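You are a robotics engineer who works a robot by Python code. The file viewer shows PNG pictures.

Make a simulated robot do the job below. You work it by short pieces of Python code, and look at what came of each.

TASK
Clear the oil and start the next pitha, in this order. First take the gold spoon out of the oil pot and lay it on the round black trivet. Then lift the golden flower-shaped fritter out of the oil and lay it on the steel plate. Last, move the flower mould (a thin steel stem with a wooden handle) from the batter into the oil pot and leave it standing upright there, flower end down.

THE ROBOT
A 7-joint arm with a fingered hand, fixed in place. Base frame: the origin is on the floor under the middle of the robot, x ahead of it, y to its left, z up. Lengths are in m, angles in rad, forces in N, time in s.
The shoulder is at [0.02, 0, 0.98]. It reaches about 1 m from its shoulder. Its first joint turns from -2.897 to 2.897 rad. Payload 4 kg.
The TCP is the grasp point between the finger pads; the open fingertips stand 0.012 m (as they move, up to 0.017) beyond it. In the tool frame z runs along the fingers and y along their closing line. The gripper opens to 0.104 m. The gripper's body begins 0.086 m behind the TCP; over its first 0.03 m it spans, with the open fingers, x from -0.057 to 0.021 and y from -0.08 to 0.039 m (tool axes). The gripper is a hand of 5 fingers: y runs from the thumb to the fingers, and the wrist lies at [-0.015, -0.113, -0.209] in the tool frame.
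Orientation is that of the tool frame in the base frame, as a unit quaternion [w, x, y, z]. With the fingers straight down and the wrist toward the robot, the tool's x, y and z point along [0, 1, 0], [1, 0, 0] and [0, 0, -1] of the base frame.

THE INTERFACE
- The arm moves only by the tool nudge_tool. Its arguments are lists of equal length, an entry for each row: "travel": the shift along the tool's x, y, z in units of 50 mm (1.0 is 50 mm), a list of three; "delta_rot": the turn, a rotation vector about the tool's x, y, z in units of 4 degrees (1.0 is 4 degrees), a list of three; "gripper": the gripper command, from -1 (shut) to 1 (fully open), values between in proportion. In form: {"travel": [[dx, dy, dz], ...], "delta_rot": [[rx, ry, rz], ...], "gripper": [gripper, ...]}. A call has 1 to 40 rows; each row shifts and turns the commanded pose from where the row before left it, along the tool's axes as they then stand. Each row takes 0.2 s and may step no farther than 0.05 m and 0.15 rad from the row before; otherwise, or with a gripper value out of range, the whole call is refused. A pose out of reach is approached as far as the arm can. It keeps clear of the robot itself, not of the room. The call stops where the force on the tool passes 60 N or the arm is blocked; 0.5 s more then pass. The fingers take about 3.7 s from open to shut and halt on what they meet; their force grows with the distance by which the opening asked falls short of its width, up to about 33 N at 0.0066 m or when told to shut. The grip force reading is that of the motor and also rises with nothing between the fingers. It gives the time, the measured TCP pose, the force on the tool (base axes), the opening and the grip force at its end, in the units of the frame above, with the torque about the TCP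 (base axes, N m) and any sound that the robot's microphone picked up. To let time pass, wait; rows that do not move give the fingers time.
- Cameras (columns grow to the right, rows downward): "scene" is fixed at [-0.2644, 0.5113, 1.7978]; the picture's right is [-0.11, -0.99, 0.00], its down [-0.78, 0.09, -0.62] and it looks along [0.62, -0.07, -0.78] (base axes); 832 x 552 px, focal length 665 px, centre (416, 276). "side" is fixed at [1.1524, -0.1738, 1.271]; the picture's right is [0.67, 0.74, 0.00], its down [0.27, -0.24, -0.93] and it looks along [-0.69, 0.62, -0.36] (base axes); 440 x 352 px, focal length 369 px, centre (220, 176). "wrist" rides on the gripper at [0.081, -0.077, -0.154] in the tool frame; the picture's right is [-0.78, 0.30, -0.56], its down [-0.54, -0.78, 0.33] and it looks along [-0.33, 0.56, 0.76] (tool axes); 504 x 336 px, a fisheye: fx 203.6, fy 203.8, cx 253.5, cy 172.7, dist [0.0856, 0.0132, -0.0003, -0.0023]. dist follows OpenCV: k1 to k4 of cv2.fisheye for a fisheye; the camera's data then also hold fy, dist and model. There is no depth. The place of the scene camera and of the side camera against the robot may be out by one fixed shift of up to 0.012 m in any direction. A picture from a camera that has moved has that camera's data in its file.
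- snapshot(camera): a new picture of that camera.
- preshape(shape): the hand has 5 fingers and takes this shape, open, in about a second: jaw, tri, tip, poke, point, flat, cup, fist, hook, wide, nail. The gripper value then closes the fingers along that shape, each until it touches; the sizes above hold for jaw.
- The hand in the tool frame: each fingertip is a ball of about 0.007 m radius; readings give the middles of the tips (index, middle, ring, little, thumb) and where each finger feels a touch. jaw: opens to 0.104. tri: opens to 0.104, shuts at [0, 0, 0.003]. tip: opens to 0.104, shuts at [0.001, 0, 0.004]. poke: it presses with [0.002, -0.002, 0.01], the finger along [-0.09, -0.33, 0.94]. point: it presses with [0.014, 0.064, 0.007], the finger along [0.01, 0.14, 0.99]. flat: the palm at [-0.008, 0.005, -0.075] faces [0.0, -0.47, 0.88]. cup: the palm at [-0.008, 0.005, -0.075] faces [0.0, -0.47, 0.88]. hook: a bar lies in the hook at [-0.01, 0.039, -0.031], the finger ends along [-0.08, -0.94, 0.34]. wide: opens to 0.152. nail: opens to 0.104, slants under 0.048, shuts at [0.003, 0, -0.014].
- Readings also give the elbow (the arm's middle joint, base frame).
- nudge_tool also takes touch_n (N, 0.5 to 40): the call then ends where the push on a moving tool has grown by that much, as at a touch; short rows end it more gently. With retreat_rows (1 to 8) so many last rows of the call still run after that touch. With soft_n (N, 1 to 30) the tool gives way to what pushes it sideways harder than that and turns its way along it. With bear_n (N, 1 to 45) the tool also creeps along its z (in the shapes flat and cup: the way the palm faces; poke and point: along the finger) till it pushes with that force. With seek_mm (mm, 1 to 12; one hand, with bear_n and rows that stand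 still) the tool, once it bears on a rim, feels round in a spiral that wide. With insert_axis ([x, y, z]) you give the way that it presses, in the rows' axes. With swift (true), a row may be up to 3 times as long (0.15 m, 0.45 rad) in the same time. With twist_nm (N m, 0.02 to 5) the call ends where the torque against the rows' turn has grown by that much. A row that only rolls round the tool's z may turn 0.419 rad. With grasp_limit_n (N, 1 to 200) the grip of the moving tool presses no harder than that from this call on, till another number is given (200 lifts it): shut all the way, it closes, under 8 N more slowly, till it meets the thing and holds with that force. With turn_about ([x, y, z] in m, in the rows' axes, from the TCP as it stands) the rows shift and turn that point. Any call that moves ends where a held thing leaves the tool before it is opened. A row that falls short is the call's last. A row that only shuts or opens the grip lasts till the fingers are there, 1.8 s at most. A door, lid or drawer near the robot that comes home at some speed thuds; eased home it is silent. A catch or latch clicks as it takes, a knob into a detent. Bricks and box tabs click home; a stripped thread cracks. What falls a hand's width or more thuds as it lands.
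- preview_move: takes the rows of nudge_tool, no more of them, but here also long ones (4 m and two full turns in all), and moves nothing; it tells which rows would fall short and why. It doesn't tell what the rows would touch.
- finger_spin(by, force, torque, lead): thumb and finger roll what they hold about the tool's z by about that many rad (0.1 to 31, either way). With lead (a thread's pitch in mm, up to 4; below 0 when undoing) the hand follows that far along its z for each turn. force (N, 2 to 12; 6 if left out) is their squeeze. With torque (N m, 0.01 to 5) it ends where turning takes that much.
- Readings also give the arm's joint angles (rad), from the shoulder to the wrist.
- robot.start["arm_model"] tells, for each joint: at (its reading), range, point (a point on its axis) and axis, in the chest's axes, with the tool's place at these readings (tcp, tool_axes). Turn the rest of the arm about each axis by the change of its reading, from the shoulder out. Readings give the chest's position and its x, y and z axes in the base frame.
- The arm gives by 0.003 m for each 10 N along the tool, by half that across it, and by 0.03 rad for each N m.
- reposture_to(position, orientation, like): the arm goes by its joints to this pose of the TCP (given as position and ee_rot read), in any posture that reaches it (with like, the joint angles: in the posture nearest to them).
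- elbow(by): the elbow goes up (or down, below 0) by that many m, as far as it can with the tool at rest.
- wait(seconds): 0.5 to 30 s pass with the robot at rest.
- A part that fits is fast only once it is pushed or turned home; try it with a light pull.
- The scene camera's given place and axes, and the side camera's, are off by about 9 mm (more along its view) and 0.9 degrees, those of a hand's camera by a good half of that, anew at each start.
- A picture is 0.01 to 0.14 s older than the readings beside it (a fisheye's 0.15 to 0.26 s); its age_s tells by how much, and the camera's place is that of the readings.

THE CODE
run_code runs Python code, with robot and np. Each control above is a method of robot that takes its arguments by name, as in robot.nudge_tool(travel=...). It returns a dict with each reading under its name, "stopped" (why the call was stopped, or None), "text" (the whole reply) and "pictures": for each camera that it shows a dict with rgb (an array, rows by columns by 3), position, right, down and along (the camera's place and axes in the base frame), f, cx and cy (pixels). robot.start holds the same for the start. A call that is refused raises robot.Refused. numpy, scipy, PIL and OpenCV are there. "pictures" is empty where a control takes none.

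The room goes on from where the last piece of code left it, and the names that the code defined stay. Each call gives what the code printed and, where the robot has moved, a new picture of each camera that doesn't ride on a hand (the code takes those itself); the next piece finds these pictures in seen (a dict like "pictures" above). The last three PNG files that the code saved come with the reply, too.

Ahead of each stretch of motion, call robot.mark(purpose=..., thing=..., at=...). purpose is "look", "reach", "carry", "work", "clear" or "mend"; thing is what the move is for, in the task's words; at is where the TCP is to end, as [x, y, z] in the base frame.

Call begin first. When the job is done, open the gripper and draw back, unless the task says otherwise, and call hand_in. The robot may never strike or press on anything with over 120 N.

Request:
begin()

```text
The code runs in /workdir/runs/start0.
time: 0.0
position: [-0.0109, 0.3532, 1.1987]
ee_rot: [0.0, 0.707, 0.707, 0.0]
ft_force: [0.9, -0.3, 0.4]
torque: [-0.02, 0.0, 0.01]
finger_gap: 0.1036
gripper_force: 0.1
shape: jaw
fingertips: [[0.0057, 0.058, 0.0029], [-0.0111, 0.0589, 0.0046], [-0.0283, 0.0592, 0.0002], [-0.0432, 0.0566, -0.0187], [-0.0003, -0.059, 0.0022]]
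joint angles: [-0.401, -0.209, 1.333, 1.466, -0.449, 1.805, 1.632]
elbow: [-0.0496, -0.0303, 1.3515]
chest position: [0.0, 0.0003, 0.9795]
chest axes: [[1.0, 0.0, 0.0], [0.0, 1.0, 0.0], [0.0, 0.0, 1.0]]
at 0 s; pictures: scene, side
```

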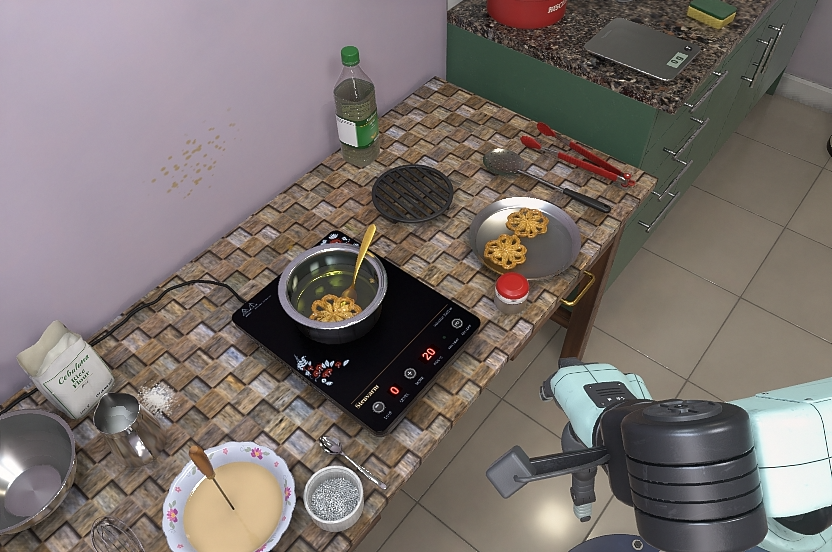

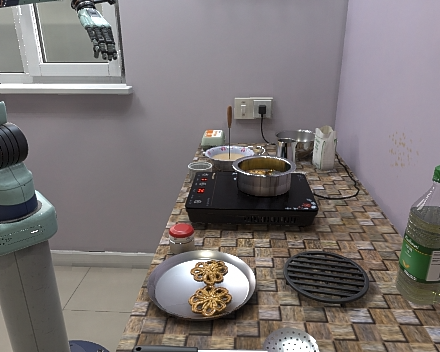

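```python
import numpy as np, cv2
from PIL import Image
print(robot.start.keys())
for k,v in robot.start.items():
    if k not in('pictures',): print(k, v)
for c,p in robot.start['pictures'].items():
    print(c,{k:v for k,v in p.items() if k!='rgb'})
def crop(p,box,s,name):
    im=Image.fromarray(p['rgb'] if isinstance(p,dict) else p).crop(box)
    im=im.resize((int(im.width*s),int(im.height*s)),Image.LANCZOS); im.save(name)
P=robot.start['pictures']
crop(P['scene'],(260,200,420,360),6,'a.png')
crop(P['side'],(190,90,320,210),7,'b.png')
w=robot.snapshot(camera='wrist')
print(w.keys())
print({k:v for k,v in w['pictures']['wrist'].items() if k!='rgb'})
crop(w['pictures']['wrist'],(0,0,504,336),2,'c.png')
```

```text
dict_keys(['stopped', 'text', 'time', 'position', 'ee_rot', 'ft_force', 'torque', 'finger_gap', 'gripper_force', 'shape', 'fingertips', 'joint angles', 'elbow', 'chest position', 'chest axes', 'pictures', 'arm_model'])
stopped None
text time: 0.0
position: [-0.0109, 0.3532, 1.1987]
ee_rot: [0.0, 0.707, 0.707, 0.0]
ft_force: [0.9, -0.3, 0.4]
torque: [-0.02, 0.0, 0.01]
finger_gap: 0.1036
gripper_force: 0.1
shape: jaw
fingertips: [[0.0057, 0.058, 0.0029], [-0.0111, 0.0589, 0.0046], [-0.0283, 0.0592, 0.0002], [-0.0432, 0.0566, -0.0187], [-0.0003, -0.059, 0.0022]]
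joint angles: [-0.401, -0.209, 1.333, 1.466, -0.449, 1.805, 1.632]
elbow: [-0.0496, -0.0303, 1.3515]
chest position: [0.0, 0.0003, 0.9795]
chest axes: [[1.0, 0.0, 0.0], [0.0, 1.0, 0.0], [0.0, 0.0, 1.0]]
time 0.0
position [-0.0109, 0.3532, 1.1987]
ee_rot [0.0, 0.707, 0.707, 0.0]
ft_force [0.9, -0.3, 0.4]
torque [-0.02, 0.0, 0.01]
finger_gap 0.1036
gripper_force 0.1
shape jaw
fingertips [[0.0057, 0.058, 0.0029], [-0.0111, 0.0589, 0.0046], [-0.0283, 0.0592, 0.0002], [-0.0432, 0.0566, -0.0187], [-0.0003, -0.059, 0.0022]]
joint angles [-0.401, -0.209, 1.333, 1.466, -0.449, 1.805, 1.632]
elbow [-0.0496, -0.0303, 1.3515]
chest position [0.0, 0.0003, 0.9795]
chest axes [[1.0, 0.0, 0.0], [0.0, 1.0, 0.0], [0.0, 0.0, 1.0]]
arm_model {'at': [-0.40195, -0.20874, 1.33326, 1.46608, -0.44838, 1.80502, 1.63171], 'range': [[-2.86234, 2.86234], [-1.46608, 2.05949], [-2.56563, 2.56563], [0.03491, 2.6529], [-2.86234, 2.86234], [-2.00713, 2.00713], [-3.00197, 3.00197]], 'point': [[0.02, 0.0, -0.19], [0.02, 0.0, 0.0], [-0.0017, -0.0092, 0.1115], [-0.0524, -0.0308, 0.3718], [-0.0752, 0.0872, 0.3901], [-0.1236, 0.3381, 0.429], [-0.0815, 0.3381, 0.3731]], 'axis': [[0.0, 0.0, -1.0], [-0.3912, 0.9203, 0.0], [-0.1906, -0.081, 0.9783], [-0.9671, -0.1554, -0.2013], [-0.1874, 0.9707, 0.1507], [-0.797, -0.0605, -0.601], [0.602, 0.0011, -0.7985]], 'slides': [False, False, False, False, False, False, False], 'tcp': [-0.0101, 0.3533, 0.2198], 'tool_axes': [[-0.0004, 1.0, 0.0011], [1.0, 0.0004, 0.0003], [0.0003, 0.0011, -1.0]]}
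scene {'position': array([-0.2644,  0.5113,  1.7978]), 'right': array([-0.1094, -0.994 ,  0.    ]), 'down': array([-0.7774,  0.0856, -0.6232]), 'along': array([ 0.6194, -0.0682, -0.7821]), 'f': 664.9, 'cx': 416.0, 'cy': 276.0, 'age_s': 0.022}
wrist {'position': array([-0.0863,  0.4351,  1.3538]), 'right': array([ 0.2958, -0.776 ,  0.557 ]), 'down': array([-0.7761, -0.5352, -0.3336]), 'along': array([ 0.5569, -0.3336, -0.7606]), 'f': 203.6, 'cx': 253.5, 'cy': 172.7, 'fy': 203.8, 'dist': array([ 0.0856,  0.0132, -0.0003, -0.0023]), 'model': 'fisheye', 'age_s': 0.181}
side {'position': array([ 1.1524, -0.1738,  1.271 ]), 'right': array([0.6677, 0.7444, 0.    ]), 'down': array([ 0.2696, -0.2418, -0.9321]), 'along': array([-0.6939,  0.6224, -0.3621]), 'f': 368.6, 'cx': 220.0, 'cy': 176.0, 'age_s': 0.054}
dict_keys(['stopped', 'text', 'taken', 'pictures'])
{'position': array([-0.0863,  0.4351,  1.3538]), 'right': array([ 0.2958, -0.776 ,  0.557 ]), 'down': array([-0.7761, -0.5352, -0.3336]), 'along': array([ 0.5569, -0.3336, -0.7606]), 'f': 203.6, 'cx': 253.5, 'cy': 172.7, 'fy': 203.8, 'dist': array([ 0.0856,  0.0132, -0.0003, -0.0023]), 'model': 'fisheye', 'age_s': 0.181}
at 0 s; pictures: a.png, b.png, c.png
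```

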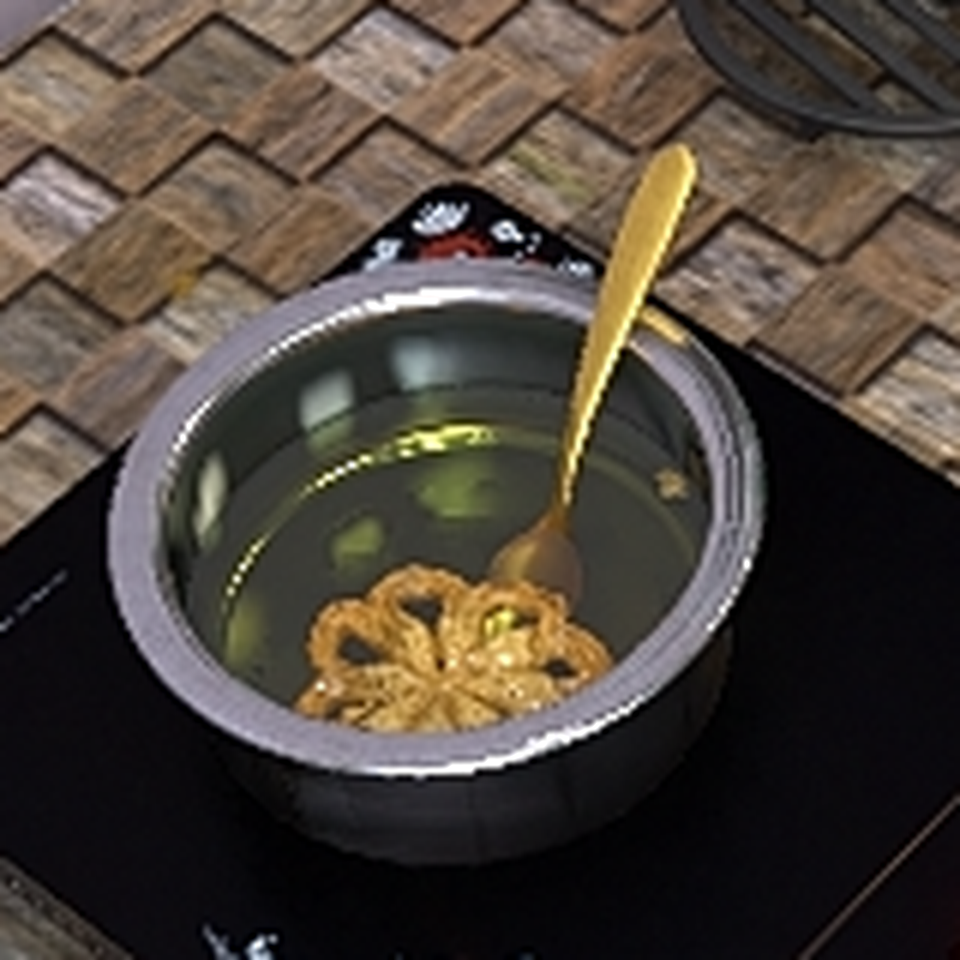

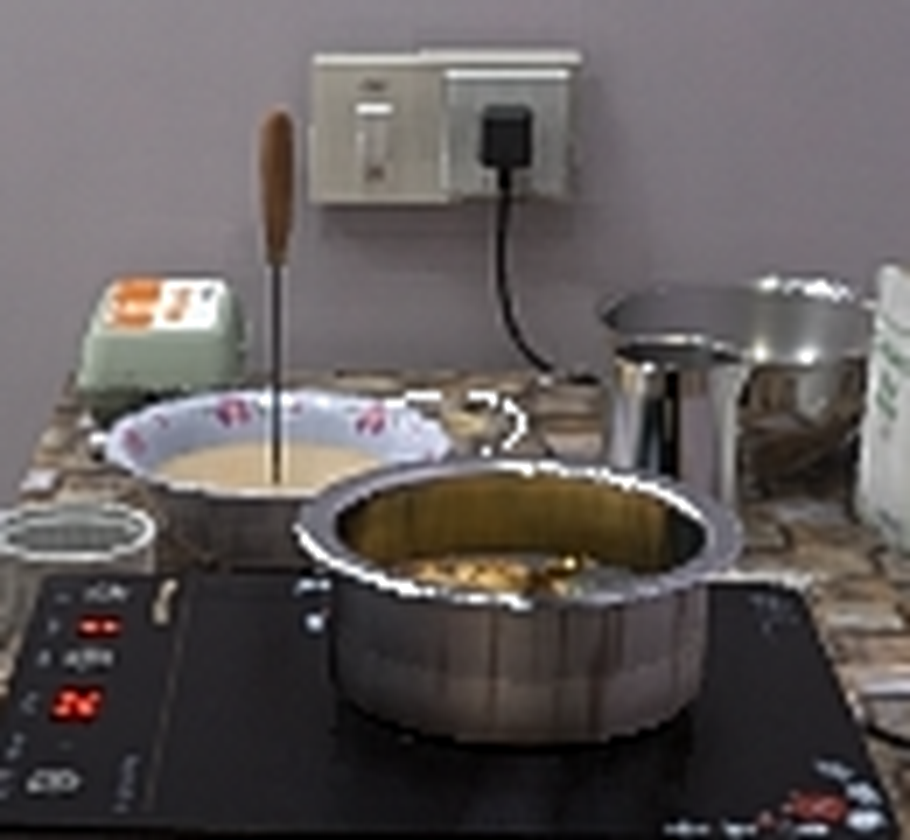

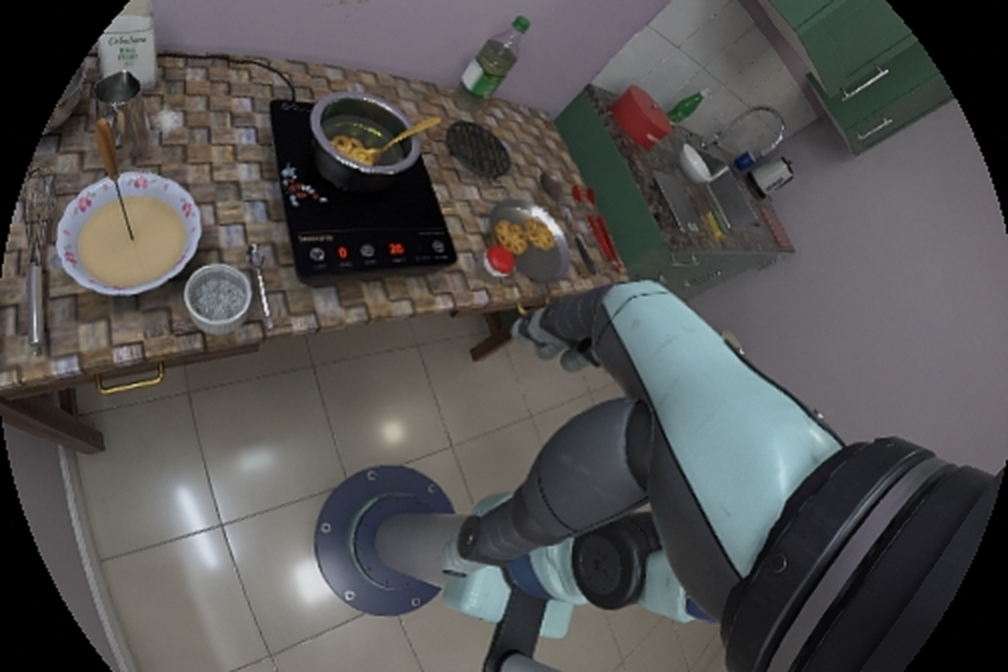

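```python
from scipy.spatial.transform import Rotation as Rot
def ray(p,u,v):
    if p.get('model')=='fisheye':
        K=np.array([[p['f'],0,p['cx']],[0,p['fy'],p['cy']],[0,0,1]])
        xd=(u-p['cx'])/p['f']; yd=(v-p['cy'])/p['fy']
        td=np.hypot(xd,yd); k=p['dist']; t=td
        for _ in range(30):
            f=t*(1+k[0]*t**2+k[1]*t**4+k[2]*t**6+k[3]*t**8)-td
            df=1+3*k[0]*t**2+5*k[1]*t**4+7*k[2]*t**6+9*k[3]*t**8
            t-=f/df
        c=np.array([np.sin(t)*xd/max(td,1e-9),np.sin(t)*yd/max(td,1e-9),np.cos(t)])
    else:
        c=np.array([(u-p['cx'])/p['f'],(v-p['cy'])/p['f'],1.])
    d=c[0]*np.array(p['right'])+c[1]*np.array(p['down'])+c[2]*np.array(p['along'])
    return np.array(p['position'],float), d/np.linalg.norm(d)
def proj(p,X):
    X=np.atleast_2d(np.array(X,float))-np.array(p['position'])
    x=X@np.array(p['right']);y=X@np.array(p['down']);z=X@np.array(p['along'])
    if p.get('model')=='fisheye':
        r=np.hypot(x,y); t=np.arctan2(r,z);k=p['dist']
        td=t*(1+k[0]*t**2+k[1]*t**4+k[2]*t**6+k[3]*t**8)
        o=np.stack([p['cx']+p['f']*td*x/r,p['cy']+p['fy']*td*y/r],1)
    else:
        o=np.stack([p['cx']+p['f']*x/z,p['cy']+p['f']*y/z],1)
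    return o if len(o)>1 else o[0]
def atz(p,u,v,z):
    o,d=ray(p,u,v); return o+d*(z-o[2])/d[2]
def tri(*obs):
    A=np.zeros((3,3));b=np.zeros(3);R=[]
    for p,u,v in obs:
        o,d=ray(p,u,v);M=np.eye(3)-np.outer(d,d);A+=M;b+=M@o;R.append((o,M))
    X=np.linalg.solve(A,b)
    return X,[round(float(np.linalg.norm(M@(X-o))),4) for o,M in R]
def snap(cam,n=1):
    ps=[robot.snapshot(camera=cam)['pictures'][cam] for _ in range(n)]
    p=dict(ps[-1]); p['rgb']=np.mean([q['rgb'].astype(float) for q in ps],0).round().astype(np.uint8)
    return p
np.set_printoptions(precision=4,suppress=True)
S0=snap('scene',4);D0=snap('side',4);W0=snap('wrist',4)
print(np.abs(S0['rgb'].astype(float)-P['scene']['rgb']).mean())
crop(D0,(225,140,305,205),12,'a.png')
crop(W0,(140,30,290,150),7,'b.png')
crop(S0,(350,110,650,330),4,'c.png')
```

```text
0.6487495935525827
at 0 s; pictures: a.png, b.png, c.png
```

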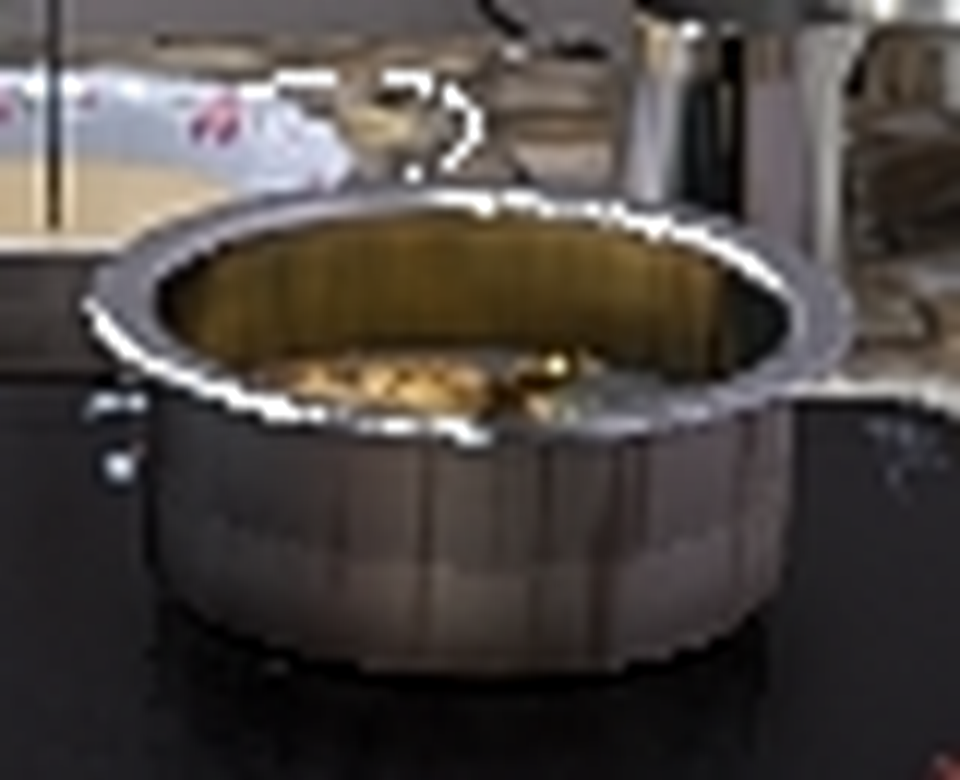

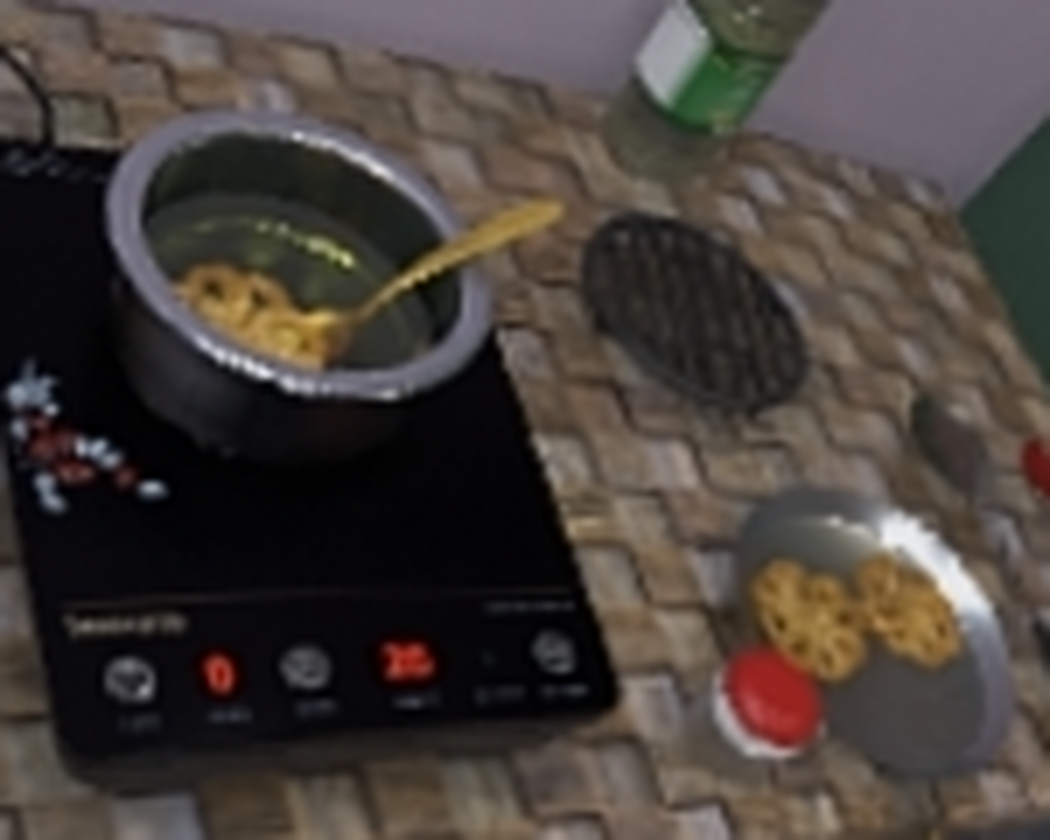

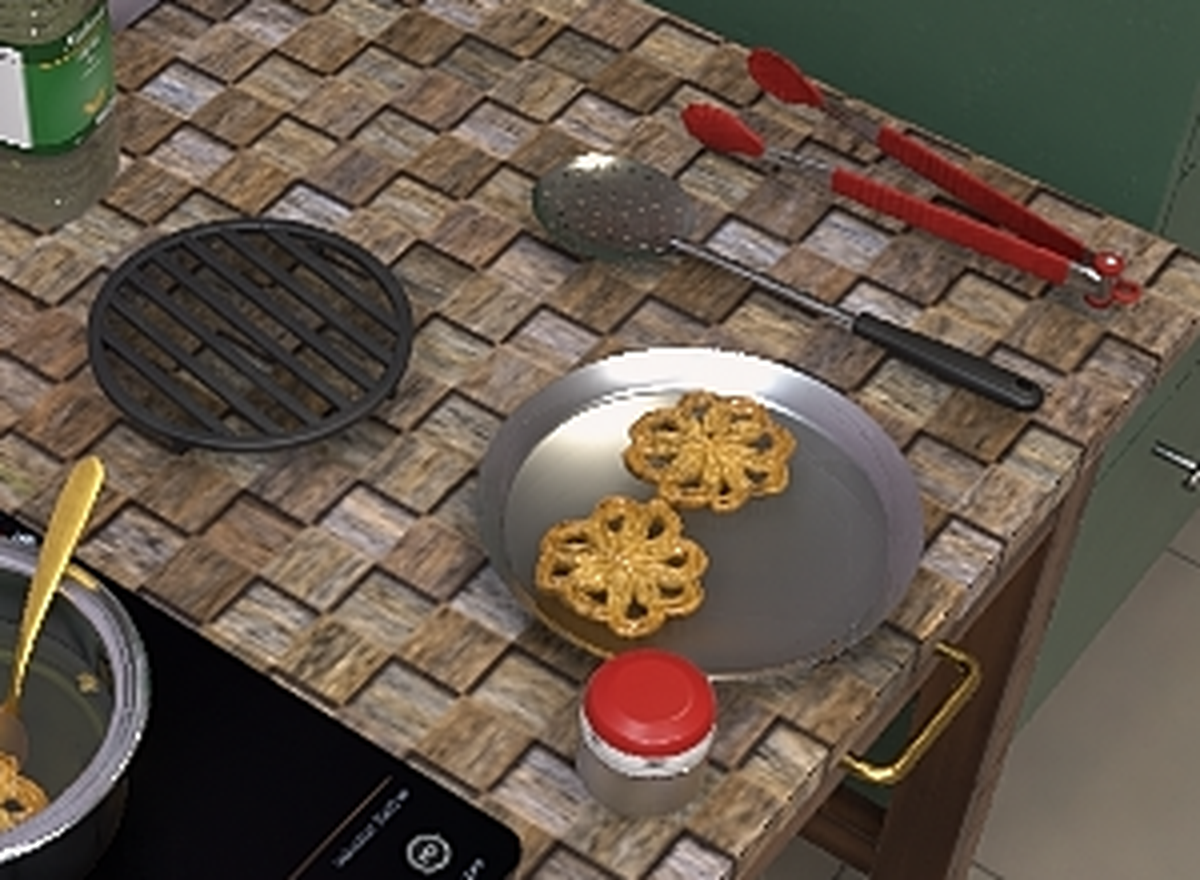

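```python
def gcrop(p,box,s,name,step=10,pts=None,lines=None):
    im=Image.fromarray(p['rgb']).crop(box)
    im=np.array(im.resize((int(im.width*s),int(im.height*s)),Image.BICUBIC)).copy()
    T=lambda q:(int(round((q[0]+.5-box[0])*s)),int(round((q[1]+.5-box[1])*s)))
    if step:
        for u in range((box[0]//step+1)*step,box[2],step):
            x=T((u,0))[0];cv2.line(im,(x,0),(x,8),(0,255,255),1);cv2.putText(im,str(u),(x-12,20),0,.4,(0,255,255),1)
        for v in range((box[1]//step+1)*step,box[3],step):
            y=T((0,v))[1];cv2.line(im,(0,y),(8,y),(0,255,255),1);cv2.putText(im,str(v),(10,y+4),0,.4,(0,255,255),1)
        for u in range((box[0]//step+1)*step,box[2],step):
            for v in range((box[1]//step+1)*step,box[3],step):
                cv2.circle(im,T((u,v)),1,(0,255,255),-1)
    if pts is not None:
        for q in np.atleast_2d(pts): cv2.circle(im,T(q),2,(255,0,255),-1)
    if lines is not None:
        for L in lines:
            for a,b in zip(L[:-1],L[1:]): cv2.line(im,T(a),T(b),(0,255,0),1)
    Image.fromarray(im).save(name)
gcrop(S0,(220,200,540,450),4,'a.png',20)
gcrop(D0,(130,95,440,352),4,'b.png',20)
gcrop(W0,(10,0,330,190),4,'c.png',20)
```

```text
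at 0 s; pictures: a.png, b.png, c.png
```

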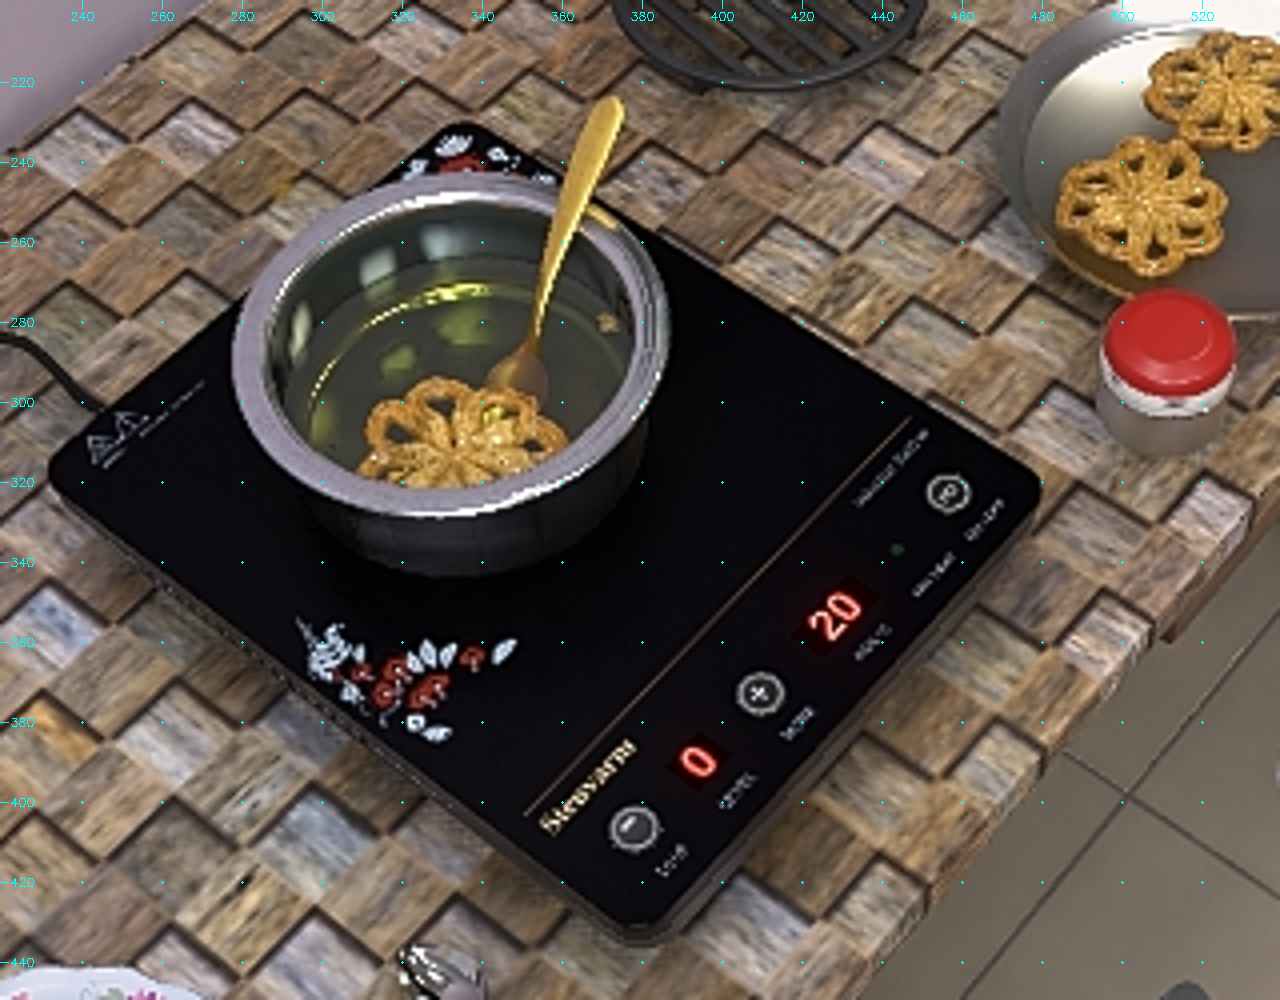

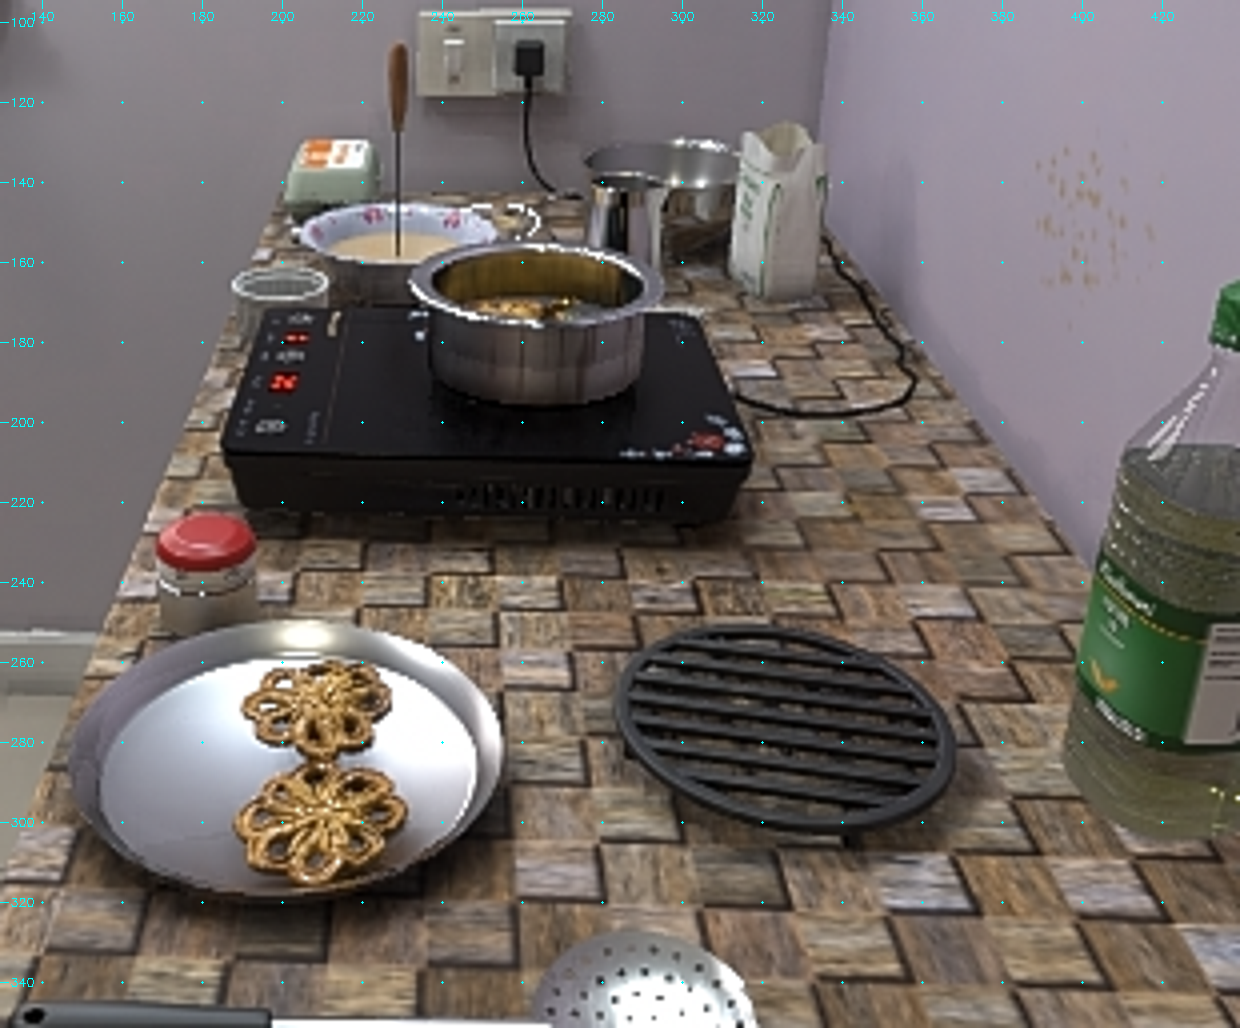

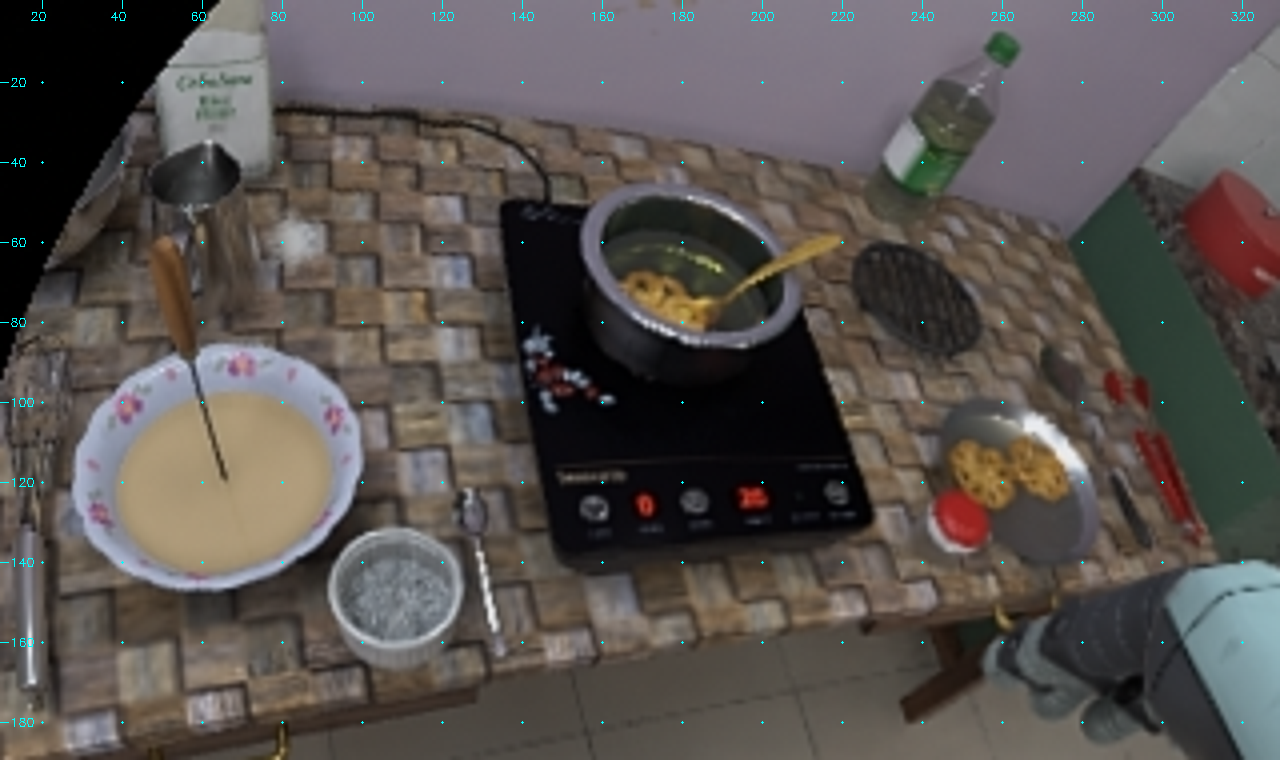

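```python
def gcrop(p,box,s,name,step=10,pts=None,lines=None):
    im=Image.fromarray(p['rgb']).crop(box)
    im=np.array(im.resize((int(im.width*s),int(im.height*s)),Image.BICUBIC)).copy()
    T=lambda q:(int(round((q[0]-box[0])*s)),int(round((q[1]-box[1])*s)))
    if step:
        for u in range((box[0]//step+1)*step,box[2],step):
            x=T((u,0))[0];cv2.line(im,(x,0),(x,8),(0,255,255),1);cv2.putText(im,str(u),(x-12,20),0,.4,(0,255,255),1)
        for v in range((box[1]//step+1)*step,box[3],step):
            y=T((0,v))[1];cv2.line(im,(0,y),(8,y),(0,255,255),1);cv2.putText(im,str(v),(10,y+4),0,.4,(0,255,255),1)
    if pts is not None:
        for q in np.atleast_2d(pts): cv2.circle(im,T(q),2,(255,0,255),-1)
    if lines is not None:
        for L in lines:
            for a,b in zip(L[:-1],L[1:]): cv2.line(im,T(a),T(b),(0,255,0),1)
    Image.fromarray(im).save(name)
OB={'A':dict(S=(378.5,407),D=(205,174.5),W0=(158.5,127)),
'B':dict(S=(394.5,390.5),D=(204,179.5),W0=(171.25,126)),
'C':dict(S=(410,373.25),D=(202.5,184),W0=(183.75,125.25)),
'D':dict(S=(429,354),D=(201,190.5),W0=(198.25,124.25)),
'E':dict(S=(457,323.25),D=(197.5,201.5),W0=(219.25,123)),
'F':dict(S=(346,362.75),D=(235,178.75),W0=(161.75,99.75)),
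'G':dict(S=(512.75,283.5),D=(181.5,228.5),W0=(250.75,128.5)),
'H':dict(S=(505.25,251),D=(209.5,270.5),W0=(255.5,118)),
'I':dict(S=(527.5,222),D=(210.5,298),W0=(269.5,117)),
'J':dict(S=(195,447),D=(230,105.75),W0=(50.75,59.5)),
'K':dict(S=(212.5,478),D=(229.5,127.75),W0=(57.5,89.75)),
'L':dict(S=(234,510),D=(229.5,159),W0=(66.5,120.25)),
'M':dict(S=(350,51),W0=(261,10)),
'N':dict(S=(373.5,224.25),W0=(220.5,59.75))}
CAM=dict(S=S0,D=D0,W0=W0)
for k,o in OB.items():
    print(k,*tri(*[(CAM[c],*uv) for c,uv in o.items()]))
gcrop(S0,(150,420,310,552),7,'a.png',20)
gcrop(D0,(40,0,140,70),10,'b.png',10)
gcrop(S0,(480,340,680,552),5,'c.png',20)
```

```text
A [0.252  0.5363 0.8233] [0.021, 0.024, 0.0075]
B [0.2807 0.5082 0.8216] [0.0217, 0.0239, 0.0069]
C [0.309  0.4792 0.8227] [0.0213, 0.0235, 0.0071]
D [0.3445 0.4436 0.8225] [0.0224, 0.0239, 0.0063]
E [0.4006 0.3867 0.8242] [0.0223, 0.0227, 0.0062]
F [0.345  0.5857 0.8202] [0.0219, 0.0245, 0.0078]
G [0.4816 0.2711 0.8165] [0.0241, 0.0226, 0.0072]
H [0.606  0.2561 0.7659] [0.0248, 0.0222, 0.0075]
I [0.6781 0.1955 0.7664] [0.0258, 0.0238, 0.0091]
J [0.1272 0.7701 1.0036] [0.019, 0.0223, 0.0089]
K [0.123  0.7684 0.917 ] [0.02, 0.0256, 0.0083]
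L [0.1228 0.7671 0.7903] [0.0211, 0.0273, 0.009]
M [0.9153 0.5275 1.0368] [0.0153, 0.0153]
N [0.5303 0.5065 0.9425] [0.0095, 0.0095]
at 0 s; pictures: a.png, b.png, c.png
```

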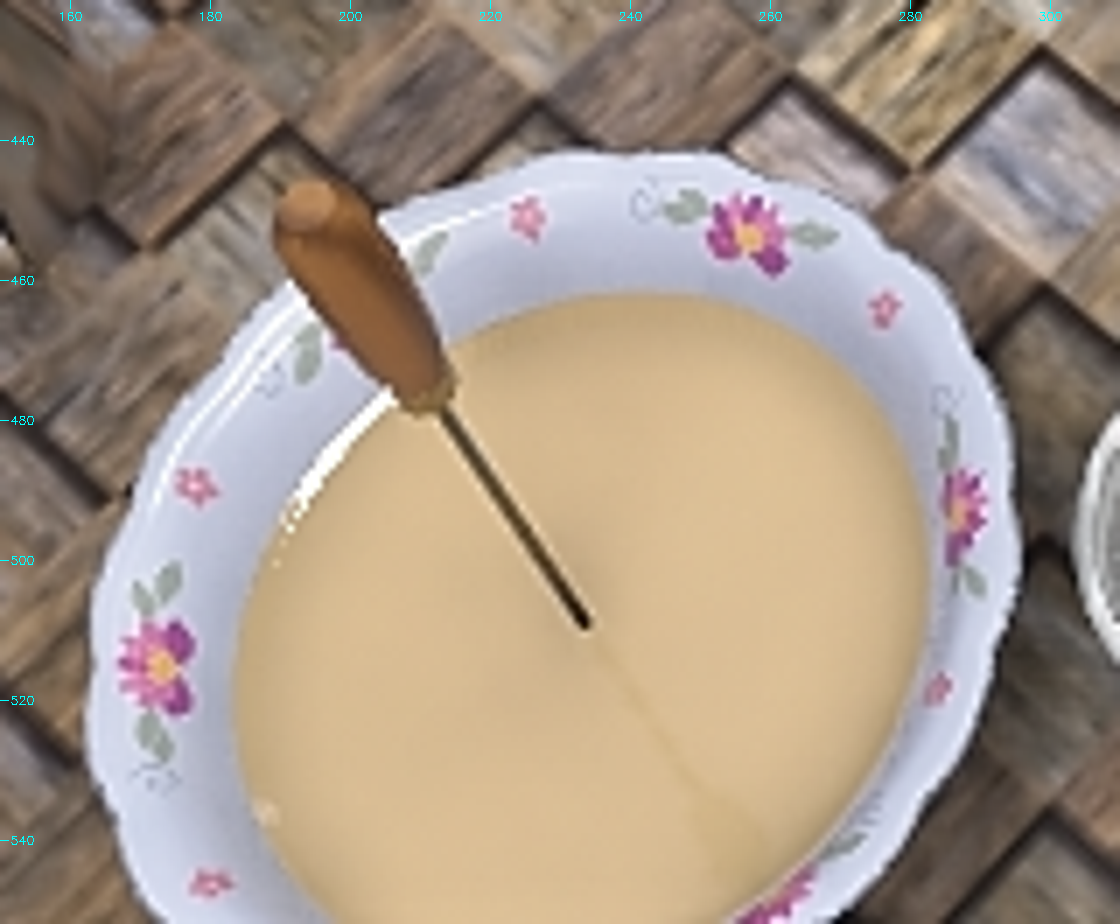

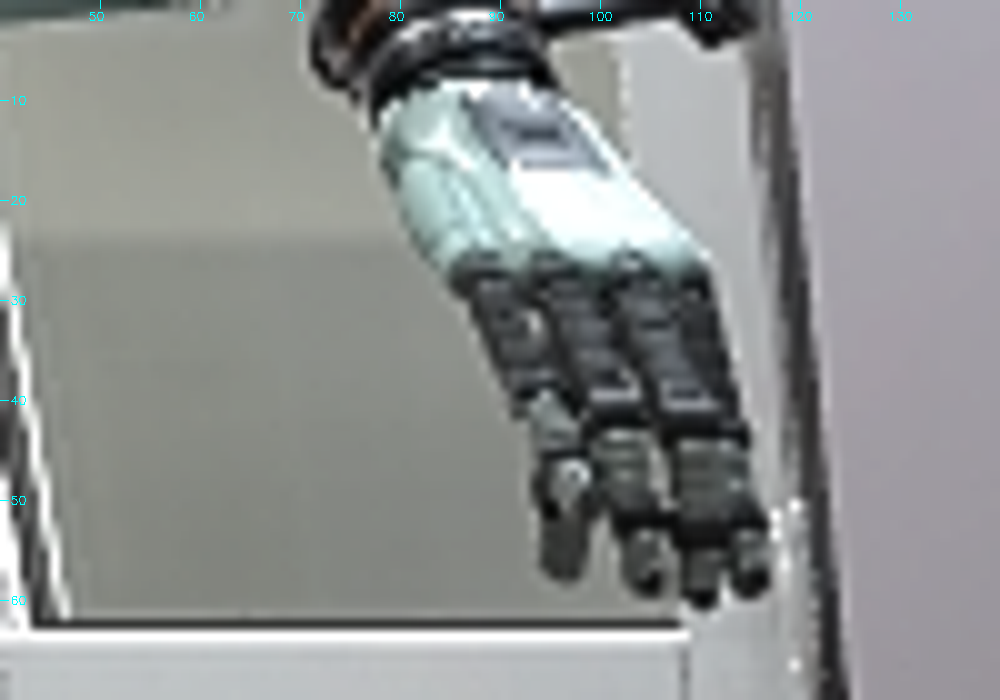

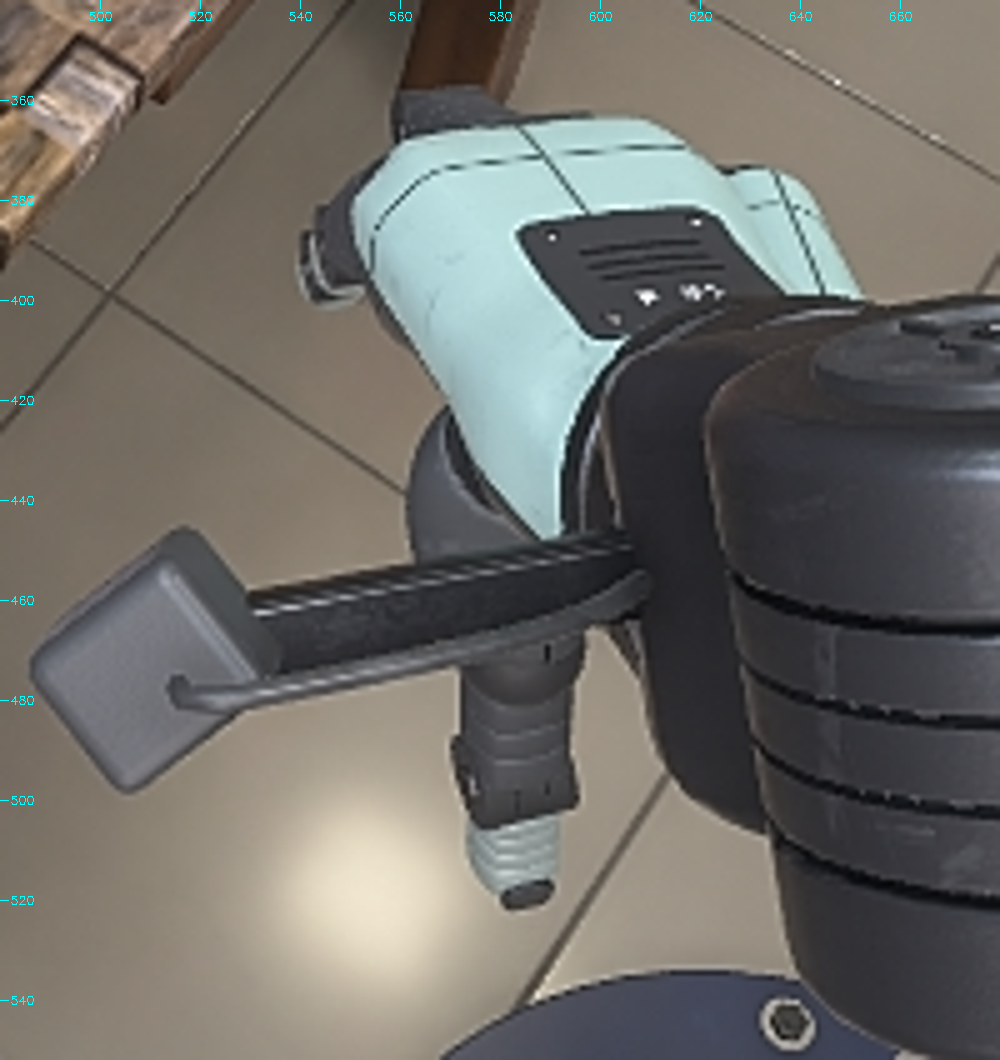

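```python
def Rq(q): return Rot.from_quat([q[1],q[2],q[3],q[0]]).as_matrix()
st=robot.start
def tipsW(r): return np.array(r['position'])+np.array(r['fingertips'])@Rq(r['ee_rot']).T
T0=tipsW(st);print(T0)
for c in CAM: print(c,proj(CAM[c],T0))
gcrop(D0,(40,0,140,80),10,'b.png',10,pts=proj(D0,T0))
gcrop(S0,(480,340,680,552),5,'c.png',20,pts=proj(S0,T0))
gcrop(W0,(140,130,340,320),5,'a.png',20,pts=proj(W0,T0))
```

```text
[[ 0.0471  0.3589  1.1958]
 [ 0.048   0.3421  1.1941]
 [ 0.0483  0.3249  1.1985]
 [ 0.0457  0.31    1.2174]
 [-0.0699  0.3529  1.1965]]
S [[531.7947 394.313 ]
 [547.5755 392.7244]
 [564.7872 388.7041]
 [583.4681 380.2117]
 [566.5109 508.0776]]
D [[108.1948  59.2065]
 [103.2111  60.057 ]
 [ 97.6739  58.7884]
 [ 91.7214  52.264 ]
 [ 90.0639  57.281 ]]
W0 [[263.2903 163.4039]
 [273.9987 171.644 ]
 [287.6486 178.2674]
 [308.3881 181.8448]
 [230.3741 274.8448]]
at 0 s; pictures: b.png, c.png, a.png
```

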